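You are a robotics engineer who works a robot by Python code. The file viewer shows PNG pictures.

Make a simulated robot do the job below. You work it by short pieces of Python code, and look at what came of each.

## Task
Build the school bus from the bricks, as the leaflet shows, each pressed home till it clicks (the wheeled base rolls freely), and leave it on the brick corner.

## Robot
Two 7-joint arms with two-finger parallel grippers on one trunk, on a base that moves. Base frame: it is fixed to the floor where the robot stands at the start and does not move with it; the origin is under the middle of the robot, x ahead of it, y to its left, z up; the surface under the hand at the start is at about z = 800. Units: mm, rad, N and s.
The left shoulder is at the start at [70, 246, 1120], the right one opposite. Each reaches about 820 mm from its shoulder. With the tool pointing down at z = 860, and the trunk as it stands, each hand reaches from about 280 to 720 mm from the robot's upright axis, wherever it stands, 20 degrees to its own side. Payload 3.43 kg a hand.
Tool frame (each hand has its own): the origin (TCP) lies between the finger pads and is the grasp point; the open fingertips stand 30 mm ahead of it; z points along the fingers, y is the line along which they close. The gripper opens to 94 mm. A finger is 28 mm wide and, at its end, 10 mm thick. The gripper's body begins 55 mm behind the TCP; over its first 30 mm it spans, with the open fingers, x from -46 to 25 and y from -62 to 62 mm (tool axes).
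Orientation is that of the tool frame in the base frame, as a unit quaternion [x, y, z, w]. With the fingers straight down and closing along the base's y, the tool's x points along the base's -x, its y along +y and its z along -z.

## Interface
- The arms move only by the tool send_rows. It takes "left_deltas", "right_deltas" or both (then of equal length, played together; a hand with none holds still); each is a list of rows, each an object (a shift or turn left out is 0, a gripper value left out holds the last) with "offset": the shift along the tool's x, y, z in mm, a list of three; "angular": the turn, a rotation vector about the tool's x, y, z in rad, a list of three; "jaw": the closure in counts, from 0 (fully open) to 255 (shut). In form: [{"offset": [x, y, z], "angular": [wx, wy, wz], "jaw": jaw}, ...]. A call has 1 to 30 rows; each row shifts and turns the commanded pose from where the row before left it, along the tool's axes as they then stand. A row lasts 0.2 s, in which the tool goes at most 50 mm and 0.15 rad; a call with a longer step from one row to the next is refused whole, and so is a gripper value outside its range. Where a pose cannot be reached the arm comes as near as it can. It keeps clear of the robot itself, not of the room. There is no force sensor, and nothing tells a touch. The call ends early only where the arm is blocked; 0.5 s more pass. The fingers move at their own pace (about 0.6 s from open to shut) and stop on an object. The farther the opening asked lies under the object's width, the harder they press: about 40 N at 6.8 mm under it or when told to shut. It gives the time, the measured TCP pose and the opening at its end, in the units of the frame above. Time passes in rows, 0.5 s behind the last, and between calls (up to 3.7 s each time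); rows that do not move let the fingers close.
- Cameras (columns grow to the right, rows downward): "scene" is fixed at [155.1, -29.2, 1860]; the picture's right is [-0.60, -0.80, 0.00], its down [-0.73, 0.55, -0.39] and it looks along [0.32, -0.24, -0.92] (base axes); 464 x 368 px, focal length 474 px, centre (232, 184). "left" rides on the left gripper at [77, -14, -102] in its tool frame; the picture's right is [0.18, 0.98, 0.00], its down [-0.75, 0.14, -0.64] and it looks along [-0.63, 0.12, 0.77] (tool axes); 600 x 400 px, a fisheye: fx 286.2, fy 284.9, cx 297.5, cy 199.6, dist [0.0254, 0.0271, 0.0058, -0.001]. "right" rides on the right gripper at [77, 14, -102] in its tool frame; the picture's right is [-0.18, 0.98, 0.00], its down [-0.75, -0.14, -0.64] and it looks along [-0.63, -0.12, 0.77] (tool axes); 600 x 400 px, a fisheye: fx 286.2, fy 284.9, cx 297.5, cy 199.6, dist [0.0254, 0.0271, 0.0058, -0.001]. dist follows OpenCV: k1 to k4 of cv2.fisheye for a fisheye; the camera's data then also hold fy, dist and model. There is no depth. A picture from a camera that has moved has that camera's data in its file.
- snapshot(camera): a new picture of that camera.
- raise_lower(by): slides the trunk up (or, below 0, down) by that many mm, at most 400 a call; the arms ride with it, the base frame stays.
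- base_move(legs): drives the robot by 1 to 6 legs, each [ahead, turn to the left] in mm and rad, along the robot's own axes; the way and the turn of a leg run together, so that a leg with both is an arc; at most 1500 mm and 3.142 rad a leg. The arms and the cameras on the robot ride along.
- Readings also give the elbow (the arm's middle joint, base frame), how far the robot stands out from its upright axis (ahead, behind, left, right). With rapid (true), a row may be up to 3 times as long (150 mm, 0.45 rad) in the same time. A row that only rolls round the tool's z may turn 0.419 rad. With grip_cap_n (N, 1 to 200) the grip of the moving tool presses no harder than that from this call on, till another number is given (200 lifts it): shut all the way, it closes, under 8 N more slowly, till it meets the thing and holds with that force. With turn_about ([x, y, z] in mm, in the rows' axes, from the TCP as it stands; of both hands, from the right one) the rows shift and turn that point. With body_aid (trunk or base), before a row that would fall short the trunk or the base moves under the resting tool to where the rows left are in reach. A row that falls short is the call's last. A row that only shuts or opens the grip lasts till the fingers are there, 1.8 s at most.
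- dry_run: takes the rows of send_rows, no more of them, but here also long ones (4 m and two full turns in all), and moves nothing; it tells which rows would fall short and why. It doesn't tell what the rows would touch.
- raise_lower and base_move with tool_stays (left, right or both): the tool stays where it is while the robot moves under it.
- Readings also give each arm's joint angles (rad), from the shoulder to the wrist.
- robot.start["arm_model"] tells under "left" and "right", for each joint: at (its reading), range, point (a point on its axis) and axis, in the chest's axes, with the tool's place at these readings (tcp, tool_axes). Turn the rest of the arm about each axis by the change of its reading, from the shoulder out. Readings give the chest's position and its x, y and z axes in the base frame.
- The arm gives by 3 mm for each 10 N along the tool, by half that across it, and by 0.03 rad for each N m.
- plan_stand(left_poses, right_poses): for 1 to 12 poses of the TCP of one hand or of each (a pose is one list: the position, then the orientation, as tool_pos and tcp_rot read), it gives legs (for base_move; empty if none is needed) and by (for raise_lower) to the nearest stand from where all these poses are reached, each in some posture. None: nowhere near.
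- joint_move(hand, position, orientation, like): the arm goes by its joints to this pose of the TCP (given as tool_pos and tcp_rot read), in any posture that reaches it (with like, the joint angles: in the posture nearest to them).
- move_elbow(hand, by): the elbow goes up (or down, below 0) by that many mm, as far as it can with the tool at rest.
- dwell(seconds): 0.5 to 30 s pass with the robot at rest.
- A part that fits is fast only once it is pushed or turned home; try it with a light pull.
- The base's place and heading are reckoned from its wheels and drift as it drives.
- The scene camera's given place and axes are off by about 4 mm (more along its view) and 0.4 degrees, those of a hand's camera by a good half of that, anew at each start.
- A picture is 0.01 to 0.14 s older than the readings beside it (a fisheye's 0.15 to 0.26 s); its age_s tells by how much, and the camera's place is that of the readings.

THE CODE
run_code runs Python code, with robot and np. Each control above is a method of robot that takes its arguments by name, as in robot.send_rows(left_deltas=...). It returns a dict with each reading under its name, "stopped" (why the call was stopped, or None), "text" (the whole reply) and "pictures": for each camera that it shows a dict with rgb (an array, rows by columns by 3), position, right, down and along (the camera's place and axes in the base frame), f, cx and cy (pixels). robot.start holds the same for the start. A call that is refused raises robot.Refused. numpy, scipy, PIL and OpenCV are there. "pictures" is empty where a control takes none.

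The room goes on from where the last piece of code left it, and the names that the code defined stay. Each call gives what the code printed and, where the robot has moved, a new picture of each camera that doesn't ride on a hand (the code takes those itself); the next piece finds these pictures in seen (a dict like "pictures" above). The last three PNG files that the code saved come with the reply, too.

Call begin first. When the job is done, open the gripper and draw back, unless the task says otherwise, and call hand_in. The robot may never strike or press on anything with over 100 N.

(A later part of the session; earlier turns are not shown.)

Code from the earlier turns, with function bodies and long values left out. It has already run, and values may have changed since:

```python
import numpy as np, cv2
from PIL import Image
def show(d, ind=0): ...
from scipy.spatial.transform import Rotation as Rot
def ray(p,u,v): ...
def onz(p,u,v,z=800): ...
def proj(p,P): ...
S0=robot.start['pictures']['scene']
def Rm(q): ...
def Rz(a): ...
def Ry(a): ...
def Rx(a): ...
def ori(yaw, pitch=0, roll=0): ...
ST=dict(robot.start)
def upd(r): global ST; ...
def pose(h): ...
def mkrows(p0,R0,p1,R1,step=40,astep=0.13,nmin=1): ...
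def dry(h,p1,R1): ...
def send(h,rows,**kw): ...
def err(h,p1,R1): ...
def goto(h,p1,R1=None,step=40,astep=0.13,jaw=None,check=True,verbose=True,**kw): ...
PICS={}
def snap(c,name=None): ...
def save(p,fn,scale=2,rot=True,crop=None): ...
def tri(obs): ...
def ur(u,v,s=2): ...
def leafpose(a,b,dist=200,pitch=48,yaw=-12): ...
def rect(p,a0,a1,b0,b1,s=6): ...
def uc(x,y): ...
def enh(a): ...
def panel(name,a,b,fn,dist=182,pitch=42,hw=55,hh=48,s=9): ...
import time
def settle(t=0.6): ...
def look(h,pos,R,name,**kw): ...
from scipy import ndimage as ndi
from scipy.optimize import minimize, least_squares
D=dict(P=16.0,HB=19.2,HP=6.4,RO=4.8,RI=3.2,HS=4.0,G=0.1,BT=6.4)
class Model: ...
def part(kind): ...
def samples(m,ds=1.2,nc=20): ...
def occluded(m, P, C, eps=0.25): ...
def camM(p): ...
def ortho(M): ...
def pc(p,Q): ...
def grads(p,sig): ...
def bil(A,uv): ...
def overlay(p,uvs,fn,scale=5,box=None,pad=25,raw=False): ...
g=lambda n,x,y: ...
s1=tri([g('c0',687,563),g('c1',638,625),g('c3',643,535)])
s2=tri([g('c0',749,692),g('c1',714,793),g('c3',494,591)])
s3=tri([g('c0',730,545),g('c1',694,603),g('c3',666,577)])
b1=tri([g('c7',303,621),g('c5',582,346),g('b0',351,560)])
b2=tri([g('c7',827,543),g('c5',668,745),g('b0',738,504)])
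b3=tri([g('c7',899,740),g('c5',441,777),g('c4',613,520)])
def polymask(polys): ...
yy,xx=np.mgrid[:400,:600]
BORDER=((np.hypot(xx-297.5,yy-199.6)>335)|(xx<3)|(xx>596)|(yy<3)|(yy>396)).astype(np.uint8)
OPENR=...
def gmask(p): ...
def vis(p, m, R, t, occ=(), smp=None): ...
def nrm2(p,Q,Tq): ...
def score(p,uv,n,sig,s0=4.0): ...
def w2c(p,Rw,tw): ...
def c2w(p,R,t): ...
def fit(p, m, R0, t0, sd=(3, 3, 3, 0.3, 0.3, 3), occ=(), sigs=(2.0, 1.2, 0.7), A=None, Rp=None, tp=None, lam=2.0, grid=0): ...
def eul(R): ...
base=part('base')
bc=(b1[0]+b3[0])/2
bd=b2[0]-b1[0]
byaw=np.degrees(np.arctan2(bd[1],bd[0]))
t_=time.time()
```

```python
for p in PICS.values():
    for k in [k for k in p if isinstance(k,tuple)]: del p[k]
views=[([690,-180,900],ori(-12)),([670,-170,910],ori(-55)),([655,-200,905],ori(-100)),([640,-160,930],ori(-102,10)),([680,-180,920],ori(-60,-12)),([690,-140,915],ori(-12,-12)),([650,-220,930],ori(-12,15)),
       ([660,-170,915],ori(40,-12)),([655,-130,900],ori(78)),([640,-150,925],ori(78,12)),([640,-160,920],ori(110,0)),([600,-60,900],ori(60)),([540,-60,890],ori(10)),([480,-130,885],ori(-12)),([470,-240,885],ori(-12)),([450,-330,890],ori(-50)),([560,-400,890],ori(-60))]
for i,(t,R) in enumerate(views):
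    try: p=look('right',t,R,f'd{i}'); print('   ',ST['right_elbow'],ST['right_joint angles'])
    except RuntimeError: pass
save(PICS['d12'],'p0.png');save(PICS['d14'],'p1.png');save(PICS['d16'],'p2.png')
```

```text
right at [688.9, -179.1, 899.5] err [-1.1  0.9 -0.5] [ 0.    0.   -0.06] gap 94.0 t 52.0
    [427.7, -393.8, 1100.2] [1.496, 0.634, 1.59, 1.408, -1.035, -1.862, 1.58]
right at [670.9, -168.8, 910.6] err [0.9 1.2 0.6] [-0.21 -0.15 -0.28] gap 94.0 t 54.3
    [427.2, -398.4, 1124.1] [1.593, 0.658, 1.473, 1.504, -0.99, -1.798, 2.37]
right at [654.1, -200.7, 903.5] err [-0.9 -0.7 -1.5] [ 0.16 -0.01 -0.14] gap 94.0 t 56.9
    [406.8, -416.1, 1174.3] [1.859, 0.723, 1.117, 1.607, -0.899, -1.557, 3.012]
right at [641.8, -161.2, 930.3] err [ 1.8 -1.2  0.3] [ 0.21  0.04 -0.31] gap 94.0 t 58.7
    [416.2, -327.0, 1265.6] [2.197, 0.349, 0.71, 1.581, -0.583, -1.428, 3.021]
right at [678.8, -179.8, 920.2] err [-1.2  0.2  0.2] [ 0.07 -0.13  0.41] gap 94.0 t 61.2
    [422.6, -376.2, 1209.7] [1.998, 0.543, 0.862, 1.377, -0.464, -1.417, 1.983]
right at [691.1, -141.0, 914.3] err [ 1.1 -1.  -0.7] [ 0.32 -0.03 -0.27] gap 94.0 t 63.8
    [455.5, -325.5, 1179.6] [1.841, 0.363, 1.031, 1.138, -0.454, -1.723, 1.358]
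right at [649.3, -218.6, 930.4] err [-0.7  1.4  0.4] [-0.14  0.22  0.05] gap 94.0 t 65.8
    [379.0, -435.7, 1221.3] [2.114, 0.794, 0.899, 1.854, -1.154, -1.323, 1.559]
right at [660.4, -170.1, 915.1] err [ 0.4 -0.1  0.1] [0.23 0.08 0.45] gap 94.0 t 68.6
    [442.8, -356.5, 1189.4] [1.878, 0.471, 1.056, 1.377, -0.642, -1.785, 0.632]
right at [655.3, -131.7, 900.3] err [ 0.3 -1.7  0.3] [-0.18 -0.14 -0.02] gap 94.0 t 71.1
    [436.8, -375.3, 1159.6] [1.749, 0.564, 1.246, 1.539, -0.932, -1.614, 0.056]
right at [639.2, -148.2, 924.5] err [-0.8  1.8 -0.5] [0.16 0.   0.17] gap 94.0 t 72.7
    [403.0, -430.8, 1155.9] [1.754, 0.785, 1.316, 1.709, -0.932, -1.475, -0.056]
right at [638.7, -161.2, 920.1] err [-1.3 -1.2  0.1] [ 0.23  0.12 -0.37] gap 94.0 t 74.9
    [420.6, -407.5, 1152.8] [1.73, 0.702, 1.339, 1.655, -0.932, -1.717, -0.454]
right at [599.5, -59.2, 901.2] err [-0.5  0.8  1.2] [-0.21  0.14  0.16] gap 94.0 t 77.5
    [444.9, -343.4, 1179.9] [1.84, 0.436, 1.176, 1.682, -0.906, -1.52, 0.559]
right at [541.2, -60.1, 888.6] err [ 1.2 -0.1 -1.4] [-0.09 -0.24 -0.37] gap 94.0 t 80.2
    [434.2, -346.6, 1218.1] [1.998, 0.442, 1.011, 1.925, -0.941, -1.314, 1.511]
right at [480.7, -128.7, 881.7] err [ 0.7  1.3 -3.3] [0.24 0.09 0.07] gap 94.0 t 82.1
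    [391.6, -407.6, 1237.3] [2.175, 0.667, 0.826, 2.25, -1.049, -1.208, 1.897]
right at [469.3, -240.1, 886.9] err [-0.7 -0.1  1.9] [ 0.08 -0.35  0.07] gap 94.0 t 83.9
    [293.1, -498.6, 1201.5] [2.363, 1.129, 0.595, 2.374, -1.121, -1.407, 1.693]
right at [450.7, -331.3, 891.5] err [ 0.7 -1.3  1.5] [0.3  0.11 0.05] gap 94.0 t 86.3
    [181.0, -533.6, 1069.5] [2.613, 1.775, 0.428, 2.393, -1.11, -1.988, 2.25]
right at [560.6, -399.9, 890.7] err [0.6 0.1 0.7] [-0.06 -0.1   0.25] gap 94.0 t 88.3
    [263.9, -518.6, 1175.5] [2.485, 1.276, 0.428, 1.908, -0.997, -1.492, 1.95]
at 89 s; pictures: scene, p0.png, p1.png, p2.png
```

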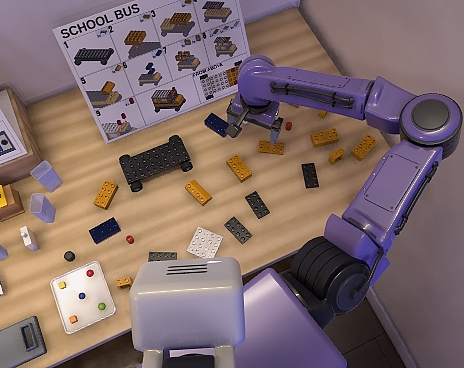

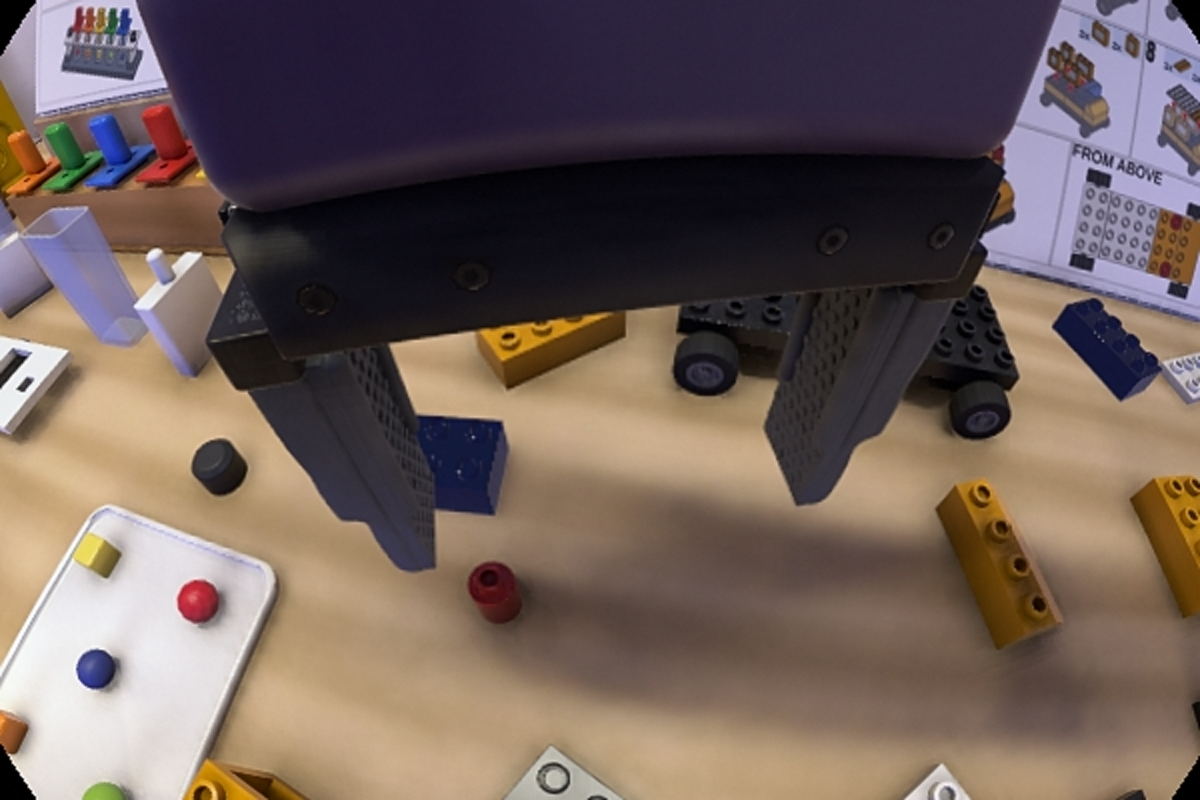

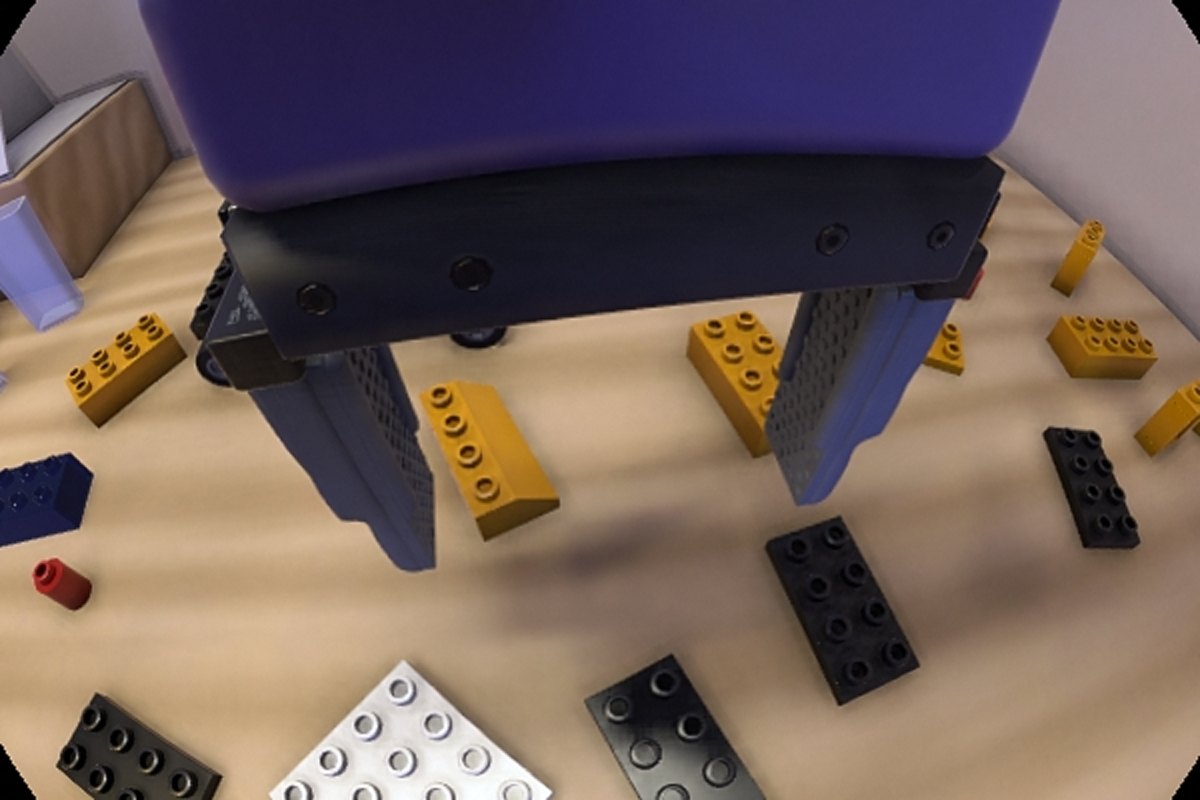

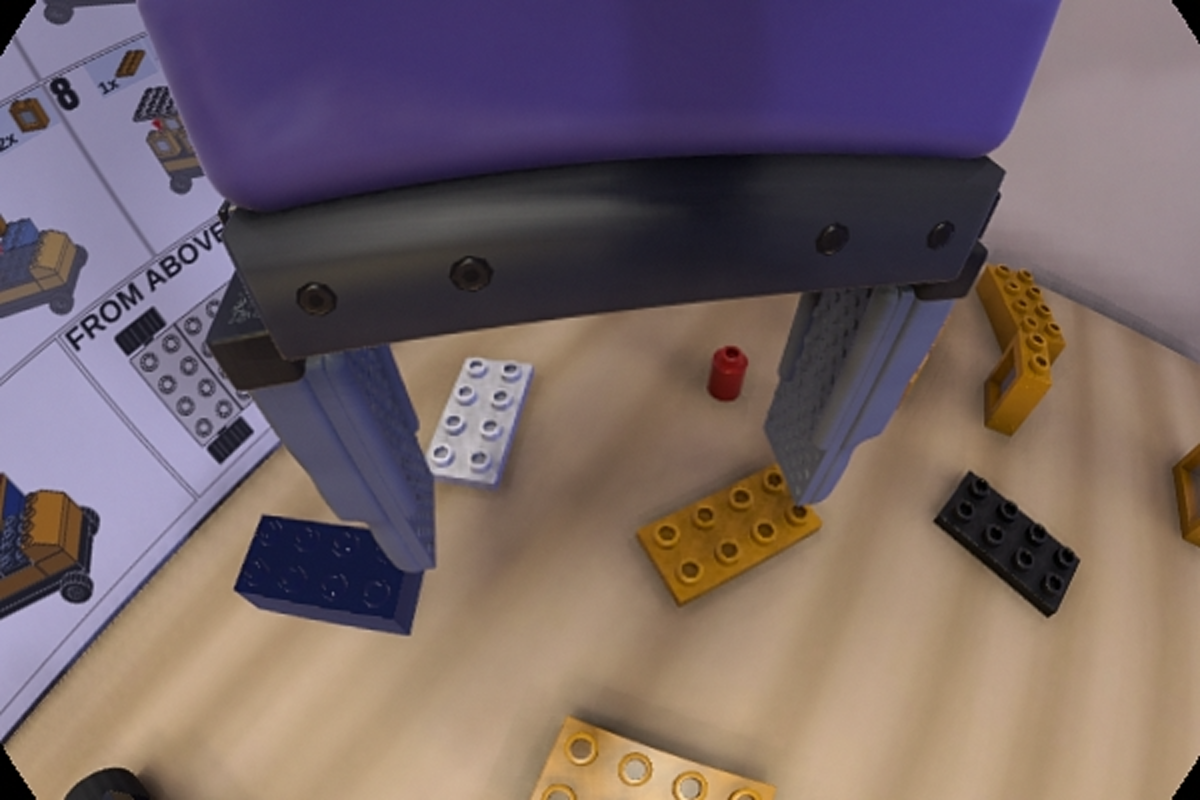

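```python
GC={}
def grads(p,sig):
    key=(id(p['rgb']),sig)
    if key not in GC:
        if len(GC)>40: GC.pop(next(iter(GC)))
        a=np.sqrt(p['rgb'].astype(np.float32)+6)*16
        gx=ndi.gaussian_filter(a,(sig,sig,0),order=(0,1,0))*sig**.5; gy=ndi.gaussian_filter(a,(sig,sig,0),order=(1,0,0))*sig**.5
        GC[key]=(gx.astype(np.float32),gy.astype(np.float32),p['rgb'])
    return GC[key][:2]
def profiles(p,uv,n,sig,W=6.0,h=0.25,s0=4.0):
    GX,GY=grads(p,sig); o=np.arange(-W,W+1e-6,h)
    U=(uv[:,:1]+n[:,:1]*o).astype(np.float32); V=(uv[:,1:]+n[:,1:]*o).astype(np.float32)
    gx=cv2.remap(GX,U,V,cv2.INTER_CUBIC,borderMode=cv2.BORDER_REPLICATE); gy=cv2.remap(GY,U,V,cv2.INTER_CUBIC,borderMode=cv2.BORDER_REPLICATE)
    gn=gx*n[:,0,None,None]+gy*n[:,1,None,None]
    S=np.log1p((gn**2).mean(2)/s0**2)
    return ndi.gaussian_filter1d(S,0.8,axis=1,mode='nearest')
def evalprof(S,d,W,h=0.25):
    # quadratic B-spline lookup: value and slope
    u=np.clip((d+W)/h,1,S.shape[1]-2.001); i=np.round(u).astype(int); i=np.clip(i,1,S.shape[1]-2); f=u-i; r=np.arange(len(S))
    a,b,c=S[r,i-1],S[r,i],S[r,i+1]
    ins=(u>1)&(u<S.shape[1]-2.002)
    return a*0.5*(0.5-f)**2+b*(0.75-f*f)+c*0.5*(0.5+f)**2,(-a*(0.5-f)-2*b*f+c*(0.5+f))/h*ins
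def solve_lin(S,J,w,W,Pm,Pr,starts=None):
    # maximise sum w*S(J dx) - 0.5|Pm dx + Pr|^2
    import scipy.sparse as sp
    H=(J.T@(J.multiply(w[:,None]) if sp.issparse(J) else J*w[:,None])); H=H.toarray() if sp.issparse(H) else H
    H=H*0.5+Pm.T@Pm+1e-9*np.eye(len(H)); Lc=np.linalg.cholesky(H); Li=np.linalg.inv(Lc).T
    def f(y):
        dx=Li@y; v,s=evalprof(S,J@dx,W); r=Pm@dx+Pr
        return -(w*v).sum()+0.5*r@r, Li.T@(-(J.T@(w*s))+Pm.T@r)
    y0=np.zeros(len(H))
    if starts is not None: y0=min([Lc.T@s for s in starts],key=lambda y:f(y)[0])
    r=minimize(f,y0,jac=True,method='L-BFGS-B',options=dict(maxiter=300,ftol=1e-12,gtol=1e-4))
    return Li@r.x,H
def rv(v): return Rot.from_rotvec(np.radians(v)).as_matrix()
def vis(p,m,R,t,occ=(),smp=None,idx=False):
    P,T,K,Cs=smp if smp is not None else samples(m)
    Q=P@R.T+t; uv=pc(p,Q); ui=np.clip(uv.round().astype(int),[0,0],[599,399])
    I=np.nonzero((gmask(p)[ui[:,1],ui[:,0]]==0)&(Q[:,2]>0))[0]
    if len(I): I=I[~occluded(m,P[I],-R.T@t)]
    for mo,Ro,to in occ:
        if len(I): I=I[~occluded(mo,(Q[I]-to)@Ro,-Ro.T@to)]
    return I if idx else (P[I],T[I],K[I])
def fit(p,m,R0,t0,sd=(3,3,3,0.3,0.3,3),occ=(),sigs=(1.8,1.1,0.7,0.7),A=None,Rp=None,tp=None,lam=4.0,grid=0,gyaw=0,wstud=0.7,smp=None):
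    if A is None: A=ortho(camM(p)).T
    if Rp is None: Rp,tp=R0,t0
    sd=np.array(sd,float); smp=smp if smp is not None else samples(m)
    x=np.r_[A.T@(t0-tp),np.degrees(A.T@Rot.from_matrix(R0@Rp.T).as_rotvec())]
    def po(x): return rv(A@x[3:])@Rp,tp+A@x[:3]
    for it,sig in enumerate(sigs):
        R,t=po(x); P,T,K=vis(p,m,R,t,occ,smp)
        if len(P)<15: return None
        if sig>1.5 and (K==0).sum()>20: k=K!=2; P,T,K=P[k],T[k],K[k]
        uv,n,L=nrm2(p,P@R.T+t,T@R.T); w=np.minimum(L/1.5,1)*np.where(K==0,1.0,wstud)
        J=np.stack([((pc(p,P@po(x+d)[0].T+po(x+d)[1])-uv)*n).sum(1)/0.01 for d in np.eye(6)*0.01],1)
        W=6.0; starts=None
        if grid and it==0:
            W=float(int(6+grid*3)); st=max(1.0,grid/6); gr=np.arange(-grid,grid+.1,st)
            starts=[np.array([a,b,0,0,0,c]) for a in gr for b in gr for c in (np.arange(-gyaw,gyaw+.1,3) if gyaw else [0])]
        S=profiles(p,uv,n,sig,W); Pm=np.diag(lam**.5/sd)
        dx,H=solve_lin(S,J,w,W,Pm,Pm@x,starts); x=x+dx
    R,t=po(x); q=float((w*evalprof(S,J@dx,W)[0]).sum()/w.sum())
    return dict(R=R,t=t,x=x,uv=pc(p,P@R.T+t),n=len(P),q=q,H=H,A=A)
D['BT']=9.6; base=part('base')
CAL=[f'c{i}' for i in range(8)]+[f'd{i}' for i in range(17)]
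t_=time.time(); BF={}
for n in CAL[:19]:
    p=PICS[n]; F=fit(p,base,*w2c(p,Rz(-102.5),[656.5,-178.5,831]),sd=(3,3,3,1,1,1),grid=4)
    if F is None: continue
    Rw,tw=c2w(p,F['R'],F['t']); BF[n]=F
    print(n,tw.round(2),eul(Rw).round(2),F['n'],round(F['q'],2))
print(time.time()-t_)
print(onz(S0,467/3,487/3,831))
```

```text
c0 [ 656.42 -178.92  832.17] [ 1.6000e-01  7.0000e-02 -1.0253e+02] 1327 2.31
c1 [ 654.14 -178.33  832.74] [ 1.000e-02  1.400e-01 -1.025e+02] 1668 2.6
c2 [ 657.5  -179.39  831.24] [-9.0000e-02  7.0000e-02 -1.0274e+02] 36 1.97
c3 [ 657.97 -179.09  831.43] [ 1.0000e-02 -7.0000e-02 -1.0223e+02] 44 1.68
c4 [ 661.06 -173.46  829.17] [   1.11   -1.29 -103.02] 1284 1.72
c5 [ 659.28 -177.48  831.58] [  -0.17    0.45 -102.52] 2086 2.62
c6 [ 656.13 -179.09  831.8 ] [  -0.63    0.23 -102.39] 1617 2.34
c7 [ 654.88 -177.75  830.41] [  -0.51    0.19 -102.46] 1821 2.43
d0 [ 654.32 -178.36  831.74] [-3.100e-01  7.000e-02 -1.025e+02] 2271 2.24
d1 [ 653.65 -176.    830.48] [  -0.4    -0.26 -102.49] 1988 2.11
d2 [ 655.73 -175.7   831.52] [-4.0000e-02 -5.0000e-02 -1.0256e+02] 1705 2.13
d3 [ 655.21 -175.28  831.94] [  -0.19   -0.29 -102.58] 1898 2.14
d4 [ 653.12 -176.2   831.95] [-4.0000e-02 -6.7000e-01 -1.0249e+02] 1930 2.29
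d5 [ 654.61 -178.17  831.34] [-2.100e-01  8.000e-02 -1.025e+02] 2006 2.11
d6 [ 653.57 -177.99  830.2 ] [  -0.19   -0.19 -102.29] 2284 2.3
d7 [ 656.9  -177.65  832.01] [  -0.85    0.4  -102.4 ] 2150 1.88
d8 [ 658.84 -177.2   830.42] [  -0.27    0.24 -102.45] 1512 2.28
d9 [ 659.55 -177.9   830.7 ] [-7.0000e-02  8.0000e-02 -1.0243e+02] 1680 2.37
d10 [ 659.61 -176.76  830.69] [  -0.13    0.34 -102.59] 1800 2.39
6.332263469696045
[ 663.84741005 -182.02135299  831.        ]
at 89 s; pictures: none, as the robot has not moved
```

```python
init={'Y1':('brick',(331,548),(302,612)),'Y2':('brick',(697,474),(740,527)),'Y3':('brick',(908,252),(881,310)),'Y4':('brick',(940,413),(1012,397)),'Y5':('brick',(1066,463),(1116,418)),
'YP':('plate',(778,440),(852,445)),'SL':('slope',(617,606),(573,548)),'K1':('plate',(445,777),(530,777)),'K2':('plate',(687,662),(740,718)),'K3':('plate',(752,584),(794,646)),'K4':('plate',(925,490),(937,563)),
'W44':('plate44',(580,717),(651,749)),'W24':('plate',(722,362),(772,315)),'B1':('brick',(277,708),(352,668)),'B2':('brick',(625,352),(683,393)),'R1':('round',(389,713),(390,713)),'R2':('round',(866,374),(867,374)),
'T1':('win3',(998,286),(972,328)),'T2':('win3',(1064,598),(1117,575)),'U1':('win2',(353,843),(395,836)),'U2':('win2',(1000,465),(1030,450))}
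HT={'brick':19.2,'plate':6.4,'plate44':6.4,'slope':19.2,'round':19.2,'win3':38.4,'win2':38.4}
ZT=799.0; PARTS={}
for n,(k,a,b) in init.items():
    A_,B_=[onz(S0,(q[0]+.5)/3-.5,(q[1]+.5)/3-.5,ZT+HT[k]) for q in (a,b)]
    c=(A_+B_)/2+[-6,2,0]; PARTS[n]=dict(kind=k,xy=c[:2],yaw=np.degrees(np.arctan2(*(B_-A_)[[1,0]])))
MOD={k:part(k) for k in HT}; SMP={k:samples(MOD[k]) for k in HT}
for n,P_ in PARTS.items():
    k=P_['kind']; res=[]
    c=np.r_[P_['xy'],ZT]; cand=[]
    for v in CAL:
        p=PICS[v]; R,t=w2c(p,Rz(P_['yaw']),c); I=vis(p,MOD[k],R,t,smp=SMP[k],idx=True)
        if len(I)>0.4*len(SMP[k][0]): cand.append((np.linalg.norm(t),v))
    for d_,v in sorted(cand)[:5]:
        p=PICS[v]; F=fit(p,MOD[k],*w2c(p,Rz(P_['yaw']),c),sd=(6,6,1.0,.1,.1,.01 if k=='round' else 8),grid=8,gyaw=0 if k=='round' else 9,smp=SMP[k])
        if F: Rw,tw=c2w(p,F['R'],F['t']); res.append((v,round(d_),*tw.round(1),round(eul(Rw)[2],1),round(F['q'],2)))
    print(n,c.round(1),round(P_['yaw'],1)); [print('     ',*r_) for r_ in res]
    if res:
        a=np.array([r_[2:] for r_ in res]); good=a[a[:,4]>0.8*a[:,4].max()]
        P_['xy']=np.median(good[:,:2],0); P_['yaw']=np.median(good[:,3]); P_['seen']=True
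```

```text
Y1 [668.8 -41.9 799. ] 125.6
      c7 230 662.0 -42.6 798.0 122.1 1.19
      d0 235 659.8 -40.4 799.2 122.5 1.74
      d5 243 658.1 -37.2 799.0 122.2 2.49
      d11 248 661.8 -37.6 798.3 122.2 2.73
      d8 261 662.3 -35.9 798.1 122.1 2.85
Y2 [ 532.9 -337.9  799. ] 179.1
      c1 177 535.8 -334.2 798.9 178.0 0.9
      c2 190 525.9 -334.3 797.5 177.9 2.23
      c3 192 527.2 -337.4 798.5 178.3 1.04
      d16 193 538.2 -331.5 798.7 178.0 1.4
      c0 218 525.0 -334.9 798.2 178.0 1.76
Y3 [ 608.5 -588.1  799. ] 118.9
      c1 350 600.0 -586.1 797.9 118.1 2.05
      c0 394 601.8 -586.2 798.1 117.7 1.94
      d6 458 600.1 -585.2 798.1 118.2 2.18
      d13 558 602.7 -588.4 798.8 118.8 1.71
Y4 [ 473.5 -563.   799. ] -113.0
      c0 355 462.4 -558.1 798.3 -112.5 2.13
      d14 407 461.4 -558.2 797.7 -112.1 2.45
      d13 502 462.3 -560.4 798.5 -111.2 2.37
      d1 537 482.6 -566.8 799.0 -123.5 0.7
Y5 [ 391.3 -616.9  799. ] -84.6
      d16 376 378.9 -615.1 798.5 -81.0 2.01
      d4 609 378.7 -614.8 799.3 -80.0 1.92
      d1 612 381.6 -612.5 798.9 -82.0 1.85
YP [ 531.5 -438.5  799. ] -131.3
      c2 205 524.0 -436.5 799.2 -134.0 1.51
      c1 221 522.5 -435.0 798.7 -133.9 2.11
      d16 223 521.7 -432.2 799.3 -133.8 1.91
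      c0 266 524.6 -436.0 798.3 -134.0 2.15
      d6 330 526.1 -431.3 797.6 -133.9 1.55
SL [ 538.5 -219.2  799. ] -0.8
      c0 215 533.5 -218.9 799.2 7.1 2.45
      d14 235 532.2 -217.8 798.0 6.9 2.21
      c2 235 534.1 -217.7 797.8 6.9 2.58
      d15 236 531.8 -216.3 797.6 7.1 2.43
      c4 238 535.3 -217.7 797.9 6.9 2.59
K1 [458.6 -62.  799. ] -127.0
      d13 196 449.0 -59.3 799.9 -127.8 2.92
      d14 247 449.2 -58.1 798.2 -128.0 3.2
      d8 298 452.3 -58.1 798.6 -128.1 3.15
      d7 307 450.3 -57.9 799.1 -127.9 3.28
      d3 310 447.9 -56.1 798.7 -128.3 2.85
K2 [ 410.8 -240.1  799. ] -175.0
      d14 191 400.2 -236.9 799.0 -174.6 2.59
      d13 232 400.6 -239.1 798.5 -174.5 2.7
      c3 256 403.7 -237.8 798.8 -174.3 3.1
      c4 279 403.8 -238.1 798.6 -174.3 2.85
      d10 329 404.1 -236.4 799.1 -174.4 2.94
K3 [ 431.9 -315.4  799. ] 174.5
      d15 201 422.3 -311.0 798.0 173.7 2.62
      c3 211 426.3 -312.5 798.5 173.8 2.95
      d14 218 423.1 -312.2 797.7 173.7 2.28
      d13 285 423.4 -314.2 798.4 173.5 2.65
      d1 367 421.8 -310.6 798.2 173.8 2.66
K4 [ 415.1 -465.8  799. ] 147.9
      d16 266 403.6 -460.4 798.4 149.9 2.81
      c0 290 407.2 -463.3 798.5 149.7 2.57
      d14 318 405.7 -462.9 798.1 150.1 2.58
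      d13 410 411.5 -457.4 798.3 149.6 1.84
      d1 479 405.2 -460.0 798.5 150.3 2.56
W44 [ 428.4 -159.3  799. ] -151.7
      d13 196 419.5 -157.2 799.0 -150.5 2.37
      d14 198 419.3 -155.6 798.3 -150.4 2.8
      c2 276 421.3 -157.1 799.3 -150.3 3.42
      c4 307 422.9 -156.9 799.4 -150.4 3.16
      c5 322 423.0 -155.8 800.0 -150.5 3.26
W24 [ 645.6 -455.3  799. ] -79.8
      c3 237 639.5 -452.1 798.5 -79.5 2.76
      d16 257 637.4 -465.2 799.3 -79.7 1.62
      c2 261 637.5 -452.4 799.2 -79.5 2.46
      c7 340 636.5 -459.2 797.9 -79.2 1.98
      d6 354 634.6 -451.6 798.4 -79.2 2.43
B1 [592.5   5.5 799. ] -96.3
      d11 243 586.4 10.8 798.5 -94.8 2.31
      d13 282 585.4 11.5 798.8 -94.9 1.95
      c6 303 584.7 11.3 798.8 -95.3 2.3
      d7 307 585.5 12.6 798.8 -95.3 2.29
      d14 347 584.2 12.3 798.1 -95.4 2.23
B2 [ 660.5 -366.7  799. ] -165.8
      c4 224 656.5 -364.5 798.4 -164.0 2.18
      d16 234 651.8 -361.6 798.9 -164.1 1.98
      c3 240 656.9 -364.5 798.4 -164.2 1.93
      c6 242 653.6 -365.7 798.2 -164.2 1.88
      c2 253 655.0 -364.9 798.8 -164.3 1.79
R1 [541.1 -29.6 799. ] -127.0
      d12 209 531.3 -24.7 798.4 -127.0 1.97
      d11 223 532.5 -24.8 798.5 -127.0 3.05
      d13 239 544.3 -29.9 799.0 -127.0 0.77
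      d8 279 533.7 -23.7 799.0 -127.0 3.04
R2 [ 551.4 -509.   799. ] -127.0
      c2 246 543.7 -507.0 798.1 -127.0 2.59
      d16 266 554.8 -506.1 798.9 -127.0 0.34
      c1 273 554.2 -511.6 799.1 -127.0 0.31
      c0 318 542.7 -507.0 798.5 -127.0 2.68
      d13 471 543.1 -509.6 798.8 -127.0 2.6
T1 [ 534.  -621.9  799. ] 111.8
      c1 365 522.3 -617.3 798.5 107.5 2.28
      c0 407 524.5 -617.5 798.3 107.5 2.18
      d14 472 523.5 -617.5 798.4 108.4 2.13
      d13 567 524.9 -621.1 798.9 108.1 2.25
T2 [ 293.6 -517.8  799. ] -103.0
      d15 340 286.0 -514.2 798.7 -114.8 1.42
U1 [460.2  29.8 799. ] -117.4
      d12 211 451.2 36.7 799.1 -101.7 2.5
      d13 233 449.5 38.2 799.1 -112.7 3.22
      d11 268 451.2 37.7 798.3 -112.5 2.88
      d8 350 452.4 38.9 798.4 -113.2 2.89
      d9 373 454.1 37.3 798.6 -108.1 2.77
U2 [ 412.4 -546.3  799. ] -98.9
      d16 316 399.9 -539.8 798.8 -97.7 2.1
      d14 385 419.7 -543.5 799.0 -88.4 1.06
      d4 543 399.5 -541.4 799.2 -97.4 1.97
      d1 545 401.2 -538.4 798.8 -101.8 1.96
at 89 s; pictures: none, as the robot has not moved
```

```python
import scipy.sparse as sp
for n,xy,yw in [('Y1',(660.5,-37.5),122.2),('Y2',(525.3,-334.5),178),('W24',(637,-452),-79.4),('R2',(543,-507),0),('R1',(532.3,-24.5),0),('U1',(451,37.7),-112.7),('U2',(400,-540),-97.6),('Y4',(462,-558.3),-112.2),('K4',(405,-462),150)]:
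    PARTS[n]['xy']=np.array(xy,float); PARTS[n]['yaw']=yw
PARTS['BASE']=dict(kind='base',xy=np.array([656,-177.5]),yaw=-102.5)
D.update(SL=6.0,SX=0.0,RO=4.7,RI=3.1)
DK=['RO','RI','HS','G','HB','HP','BT','SL','SX']
names=[n for n in PARTS if n!='T2']
X=dict(mount=np.zeros(6),cam={v:np.zeros(6) for v in CAL},zt=798.6,zb=831.3)
def campose(p,mount,dc):
    M=ortho(camM(p)); C=p['position']+M@mount[:3]+dc[:3]; return rv(dc[3:])@M@rv(mount[3:]),C
def bundle(sig,dims=True,sdc=(1.2,1.2,1.2,.2,.2,.2),lam=4.0):
    kinds=set(PARTS[n]['kind'] for n in names); Mk={k:part(k) for k in kinds}; Sk={k:samples(Mk[k]) for k in kinds}; dS={k:[] for k in kinds}
    for dk in DK:
        D[dk]+=1e-4
        for k in kinds:
            Pn=samples(part(k))[0]; dS[k].append((Pn-Sk[k][0])/1e-4 if Pn.shape==Sk[k][0].shape else np.zeros_like(Sk[k][0]))
        D[dk]-=1e-4
    oc=6; op=oc+6*len(CAL); oz=op+3*len(names); od=oz+2; NP=od+len(DK)
    Js=[];Ss=[];ws=[];info=[]
    for iv,v in enumerate(CAL):
        p=PICS[v]; M,C=campose(p,X['mount'],X['cam'][v])
        poses={n:(M.T@Rz(PARTS[n]['yaw']),M.T@(np.r_[PARTS[n]['xy'],X['zb'] if n=='BASE' else X['zt']]-C)) for n in names}
        for ip,n in enumerate(names):
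            k=PARTS[n]['kind']; R,t=poses[n]
            if np.linalg.norm(t)>380: continue
            occ=[(Mk[PARTS[o]['kind']],*poses[o]) for o in names if o!=n and np.linalg.norm(poses[o][1])<np.linalg.norm(t) and np.linalg.norm(PARTS[o]['xy']-PARTS[n]['xy'])<130]
            I=vis(p,Mk[k],R,t,occ,Sk[k],idx=True)
            if len(I)<30: continue
            P,T,K=[a[I] for a in Sk[k][:3]]
            if sig>1.5: kk=K!=2; I=I[kk]; P,T,K=P[kk],T[kk],K[kk]
            Q=P@R.T+t; uv,nn,L=nrm2(p,Q,T@R.T); w=np.minimum(L/1.5,1)*np.where(K==0,1.0,0.7)
            G=np.stack([((pc(p,Q+d)-uv)*nn).sum(1)/0.01 for d in np.eye(3)*0.01],1); Gw=G@M.T; rd=np.pi/180
            Pw=P@Rz(PARTS[n]['yaw']).T
            cols=[-G,-np.cross(Q,G)*rd,-Gw,-np.cross(Q@M.T,Gw)*rd,Gw[:,:2],np.cross(Pw,Gw)[:,2:]*rd,Gw[:,2:],np.stack([((dS[k][j][I]@R.T)*G).sum(1) for j in range(len(DK))],1)]
            ci=np.r_[0:6,oc+6*iv:oc+6*iv+6,op+3*ip:op+3*ip+3,oz+(n=='BASE'),od:NP]; V=np.concatenate(cols,1)
            Js.append(sp.csr_matrix((V.ravel(),np.tile(ci,len(V)),np.arange(len(V)+1)*len(ci)),shape=(len(V),NP))); Ss.append(profiles(p,uv,nn,sig)); ws.append(w); info.append((v,n,len(V)))
    x0=np.r_[X['mount'],np.concatenate([X['cam'][v] for v in CAL]),np.zeros(NP-op)]
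    sd=np.r_[[4,4,4,.6,.6,.6],np.tile(sdc,len(CAL)),np.full(3*len(names)+2,10.),np.full(len(DK),0.5 if dims else 1e-3)]
    Pm=np.diag(lam**.5/sd); J=sp.vstack(Js).tocsr(); S=np.concatenate(Ss); w=np.concatenate(ws)
    dx,H=solve_lin(S,J,w,6.0,Pm,Pm@x0)
    X['mount']+=dx[:6]
    for iv,v in enumerate(CAL): X['cam'][v]+=dx[oc+6*iv:oc+6*iv+6]
    for ip,n in enumerate(names): PARTS[n]['xy']=PARTS[n]['xy']+dx[op+3*ip:op+3*ip+2]; PARTS[n]['yaw']+=dx[op+3*ip+2]
    X['zt']+=dx[oz]; X['zb']+=dx[oz+1]
    for j,dk in enumerate(DK): D[dk]+=dx[od+j]
    val=evalprof(S,J@dx,6.0)[0]; print(sig,len(w),round((w*val).sum()/w.sum(),3),X['mount'].round(2),round(X['zt'],2),round(X['zb'],2),{k:round(float(D[k]),2) for k in DK})
    o=0; Qs={}
    for v,n,c in info: Qs[(v,n)]=val[o:o+c].mean(); o+=c
    return Qs
t_=time.time()
for sig,dm in [(2.5,False),(1.8,False),(1.2,False),(0.8,True)]: Qs=bundle(sig,dm); print(time.time()-t_)
```

```text
2.5 75530 1.438 [ 2.43  2.59 -0.11  0.35 -0.04 -0.12] 799.01 831.36 {'RO': 4.7, 'RI': 3.1, 'HS': 4.0, 'G': 0.1, 'HB': 19.2, 'HP': 6.4, 'BT': 9.6, 'SL': 6.0, 'SX': 0.0}
6.547631740570068
1.8 74961 1.758 [ 2.43  1.84 -0.43  0.15 -0.06 -0.08] 799.18 831.63 {'RO': 4.7, 'RI': 3.1, 'HS': 4.0, 'G': 0.1, 'HB': 19.2, 'HP': 6.4, 'BT': 9.6, 'SL': 6.0, 'SX': 0.0}
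11.323377847671509
1.2 94403 2.113 [ 2.67  1.1   0.25  0.06 -0.06 -0.05] 799.04 831.39 {'RO': 4.7, 'RI': 3.1, 'HS': 4.0, 'G': 0.1, 'HB': 19.2, 'HP': 6.4, 'BT': 9.6, 'SL': 6.0, 'SX': -0.0}
16.482155561447144
0.8 94274 2.481 [ 2.77  1.02  1.    0.07 -0.07 -0.03] 799.92 831.37 {'RO': 4.66, 'RI': 2.82, 'HS': 4.26, 'G': 0.32, 'HB': 18.59, 'HP': 5.77, 'BT': 9.69, 'SL': 6.55, 'SX': -0.15}
20.979854106903076
at 89 s; pictures: none, as the robot has not moved
```

```python
for sig,dm in [(0.7,True),(0.6,True),(0.6,True)]: Qs=bundle(sig,dm)
np.set_printoptions(suppress=True,linewidth=160)
for v in CAL:
    p=PICS[v]; M,C=campose(p,X['mount'],X['cam'][v])
    print(v,X['cam'][v].round(2),' cam in tool(read)',(p['tR'].T@(C-p['tp'])).round(1),np.degrees(Rot.from_matrix(p['tR'].T@M).as_rotvec()).round(2))
for n in names: print(n,PARTS[n]['xy'].round(1),round(PARTS[n]['yaw'],1),[round(float(q),1) for (v,m),q in Qs.items() if m==n])
def ov(v,ns,fn,**kw):
    p=PICS[v]; M,C=campose(p,X['mount'],X['cam'][v]); uvs=[]
    for n in ns:
        R,t=M.T@Rz(PARTS[n]['yaw']),M.T@(np.r_[PARTS[n]['xy'],X['zb'] if n=='BASE' else X['zt']]-C); P=vis(p,part(PARTS[n]['kind']),R,t)[0]; uvs.append(pc(p,P@R.T+t))
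    overlay(p,uvs,fn,**kw)
ov('c3',['Y2','K3'],'p0.png',scale=6,pad=10); ov('d14',['SL'],'p1.png',scale=9,pad=10); ov('c1',['YP','R2','T1','Y3'],'p2.png',scale=7,pad=10)
```

```text
0.7 93677 2.521 [ 2.77  1.08  0.96  0.08 -0.07 -0.03] 799.98 831.44 {'RO': 4.65, 'RI': 2.84, 'HS': 4.23, 'G': 0.31, 'HB': 18.61, 'HP': 5.79, 'BT': 9.73, 'SL': 6.58, 'SX': -0.15}
0.6 93719 2.489 [ 2.77  1.08  0.98  0.08 -0.07 -0.03] 799.94 831.41 {'RO': 4.64, 'RI': 2.86, 'HS': 4.21, 'G': 0.32, 'HB': 18.62, 'HP': 5.8, 'BT': 9.77, 'SL': 6.58, 'SX': -0.14}
0.6 93734 2.489 [ 2.77  1.08  0.98  0.08 -0.07 -0.03] 799.94 831.41 {'RO': 4.64, 'RI': 2.86, 'HS': 4.21, 'G': 0.32, 'HB': 18.62, 'HP': 5.81, 'BT': 9.77, 'SL': 6.58, 'SX': -0.14}
c0 [-1.28  0.97 -0.04 -0.01  0.07  0.05]  cam in tool(read) [  74.3   16.  -101. ] [-28.86 -34.71  96.15]
c1 [ 0.58  0.3  -0.41 -0.06  0.05  0.03]  cam in tool(read) [  73.9   15.6 -101.2] [-28.87 -34.77  96.13]
c2 [-0.12  0.34 -0.    0.    0.08  0.01]  cam in tool(read) [  75.7   16.1 -100.5] [-28.73 -34.95  96.08]
c3 [ 0.08  0.85 -0.13  0.02  0.02 -0.04]  cam in tool(read) [  75.7   14.9 -102.6] [-28.99 -34.82  95.99]
c4 [-0.56  0.96  0.22 -0.07 -0.05 -0.07]  cam in tool(read) [  74.7   16.  -102.7] [-28.75 -34.75  96.1 ]
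c5 [-0.78 -0.8  -0.64  0.11 -0.09  0.02]  cam in tool(read) [  74.7   15.3 -102.5] [-28.9  -35.07  96.07]
c6 [ 0.1   0.07 -0.33  0.   -0.09 -0.02]  cam in tool(read) [  75.5   15.5 -100.9] [-28.8  -35.03  96.16]
c7 [ 0.07 -0.35  1.15 -0.02  0.1  -0.  ]  cam in tool(read) [  73.8   16.7 -100.9] [-28.82 -34.82  96.09]
d0 [ 0.39  0.18 -0.36 -0.02 -0.02  0.03]  cam in tool(read) [  73.3   16.5 -101.7] [-28.83 -34.84  96.03]
d1 [ 0.28 -0.11  0.62 -0.09 -0.07 -0.08]  cam in tool(read) [  73.4   16.7 -100.9] [-28.83 -34.83  96.17]
d2 [-0.91  1.37 -0.32 -0.03  0.03  0.02]  cam in tool(read) [  73.9   17.7 -102.7] [-28.85 -34.81  96.22]
d3 [-0.56  0.87 -1.08 -0.03 -0.03  0.06]  cam in tool(read) [  74.    17.9 -100.6] [-28.97 -34.7   96.07]
d4 [ 0.67  0.17 -0.24  0.01 -0.04  0.02]  cam in tool(read) [  73.2   17.6 -101.4] [-28.79 -34.7   96.08]
d5 [ 0.41  0.05  0.34 -0.04  0.07 -0.  ]  cam in tool(read) [  74.1   17.1 -101.9] [-28.67 -34.83  96.07]
d6 [ 1.19 -0.4   0.94  0.18 -0.03 -0.14]  cam in tool(read) [  74.5   15.2 -102.1] [-28.94 -34.85  96.07]
d7 [ 0.43 -0.99 -0.11 -0.09  0.04  0.01]  cam in tool(read) [  74.9   15.4 -101.7] [-28.84 -34.88  96.15]
d8 [-0.16 -1.05  0.62  0.03 -0.05 -0.  ]  cam in tool(read) [  74.7   15.9 -100.9] [-28.79 -34.88  96.05]
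d9 [-0.56 -0.7  -0.07  0.18  0.03  0.02]  cam in tool(read) [  76.    15.4 -102.7] [-28.97 -34.98  96.21]
d10 [-0.34 -0.03  0.12  0.02 -0.1   0.06]  cam in tool(read) [  75.4   16.  -102.1] [-28.78 -34.98  96.1 ]
d11 [ 0.11  0.28  0.01 -0.08 -0.08 -0.08]  cam in tool(read) [  74.6   15.6 -101.3] [-28.78 -35.01  96.21]
d12 [ 0.55 -0.69  0.28  0.06  0.1   0.09]  cam in tool(read) [  75.3   15.6 -101.7] [-28.89 -34.94  95.99]
d13 [ 0.03  0.29 -0.86 -0.05 -0.04 -0.03]  cam in tool(read) [  74.6   15.  -102. ] [-28.95 -34.97  96.03]
d14 [-0.24 -0.87  0.41  0.08 -0.17  0.04]  cam in tool(read) [  74.    15.3 -101.1] [-29.06 -34.9   96.04]
d15 [ 0.3  -0.04  0.39  0.13  0.    0.03]  cam in tool(read) [  73.9   16.3 -101.2] [-28.84 -34.81  96.1 ]
d16 [ 0.31 -0.67 -0.5   0.14  0.01  0.06]  cam in tool(read) [  73.7   16.4 -101. ] [-28.88 -34.83  96.13]
Y1 [660.2 -35.8] 122.2 [3.1, 1.8, 3.2, 3.0, 3.1, 2.5, 3.1, 2.9, 3.0, 2.9, 2.8, 3.2, 3.2]
Y2 [ 525.3 -331.4] 178.0 [1.8, 2.1, 2.2, 1.8, 1.1, 2.2, 2.4, 2.3, 2.7, 2.2, 2.5, 2.6, 2.5, 2.9, 2.9, 2.7, 2.1, 2.1]
Y3 [ 601.6 -580.8] 118.1 [2.0, 2.4]
Y4 [ 463.3 -553.5] -112.4 [2.2, 2.1]
Y5 [ 382.1 -619.9] -80.2 []
YP [ 524.9 -431.9] -133.8 [2.2, 2.2, 2.2, 2.8, 2.6, 2.8, 2.7, 2.0]
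SL [ 533.7 -216.2] 7.0 [2.6, 3.1, 2.9, 3.1, 3.0, 3.0, 2.4, 2.4, 2.3, 2.3, 2.4, 2.5, 2.0, 2.6, 2.3, 2.6]
K1 [451.2 -57.5] -127.9 [3.7, 3.0, 3.2, 2.7, 2.8, 3.3, 3.2, 3.3, 3.4, 2.9, 2.9, 3.2]
K2 [ 402.8 -235.7] -174.4 [2.8, 3.1, 2.9, 2.6, 2.6, 2.7, 3.0, 2.7, 2.5]
K3 [ 425.3 -310. ] 173.7 [2.9, 2.7, 2.9, 2.7, 2.2, 2.7]
K4 [ 408.2 -459.6] 150.0 [2.6, 2.6, 2.6, 2.8, 2.8]
W44 [ 421.6 -154.6] -150.5 [3.5, 3.3, 3.2, 3.3, 3.1, 2.9, 2.8, 2.9, 3.2, 3.2, 3.0, 2.6, 2.4, 2.7]
W24 [ 636.8 -448.8] -79.5 [2.1, 2.2, 2.5, 2.8, 2.5, 2.5, 2.5, 2.1]
B1 [585.8  12.2] -95.4 [2.2, 2.1, 3.0, 4.0, 2.2, 1.9, 1.8, 2.1]
B2 [ 653.8 -361.7] -164.2 [1.6, 1.5, 1.6, 1.7, 1.9, 1.7, 1.7, 1.7, 3.8, 3.4, 1.7, 1.7, 1.8, 1.6, 1.7]
R1 [532.  -22.9] -0.0 [3.3, 3.2, 3.3, 3.1, 1.9, 3.2, 3.4]
R2 [ 543.1 -502.5] -0.0 [2.8, 2.7, 2.7, 2.4]
T1 [ 524.8 -612.9] 107.9 [2.0]
U1 [451.7  39.1] -112.9 [3.0, 2.9, 2.8, 2.4, 3.2]
U2 [ 404.3 -538.6] -95.9 [2.3, 2.1]
BASE [ 656.8 -176.2] -102.5 [2.5, 2.7, 1.8, 1.5, 2.4, 2.7, 2.4, 2.4, 2.3, 2.0, 2.1, 2.2, 2.2, 2.1, 2.4, 1.9, 2.3, 2.4, 2.5, 2.7, 2.5, 3.2, 2.7]
at 89 s; pictures: p0.png, p1.png, p2.png
```

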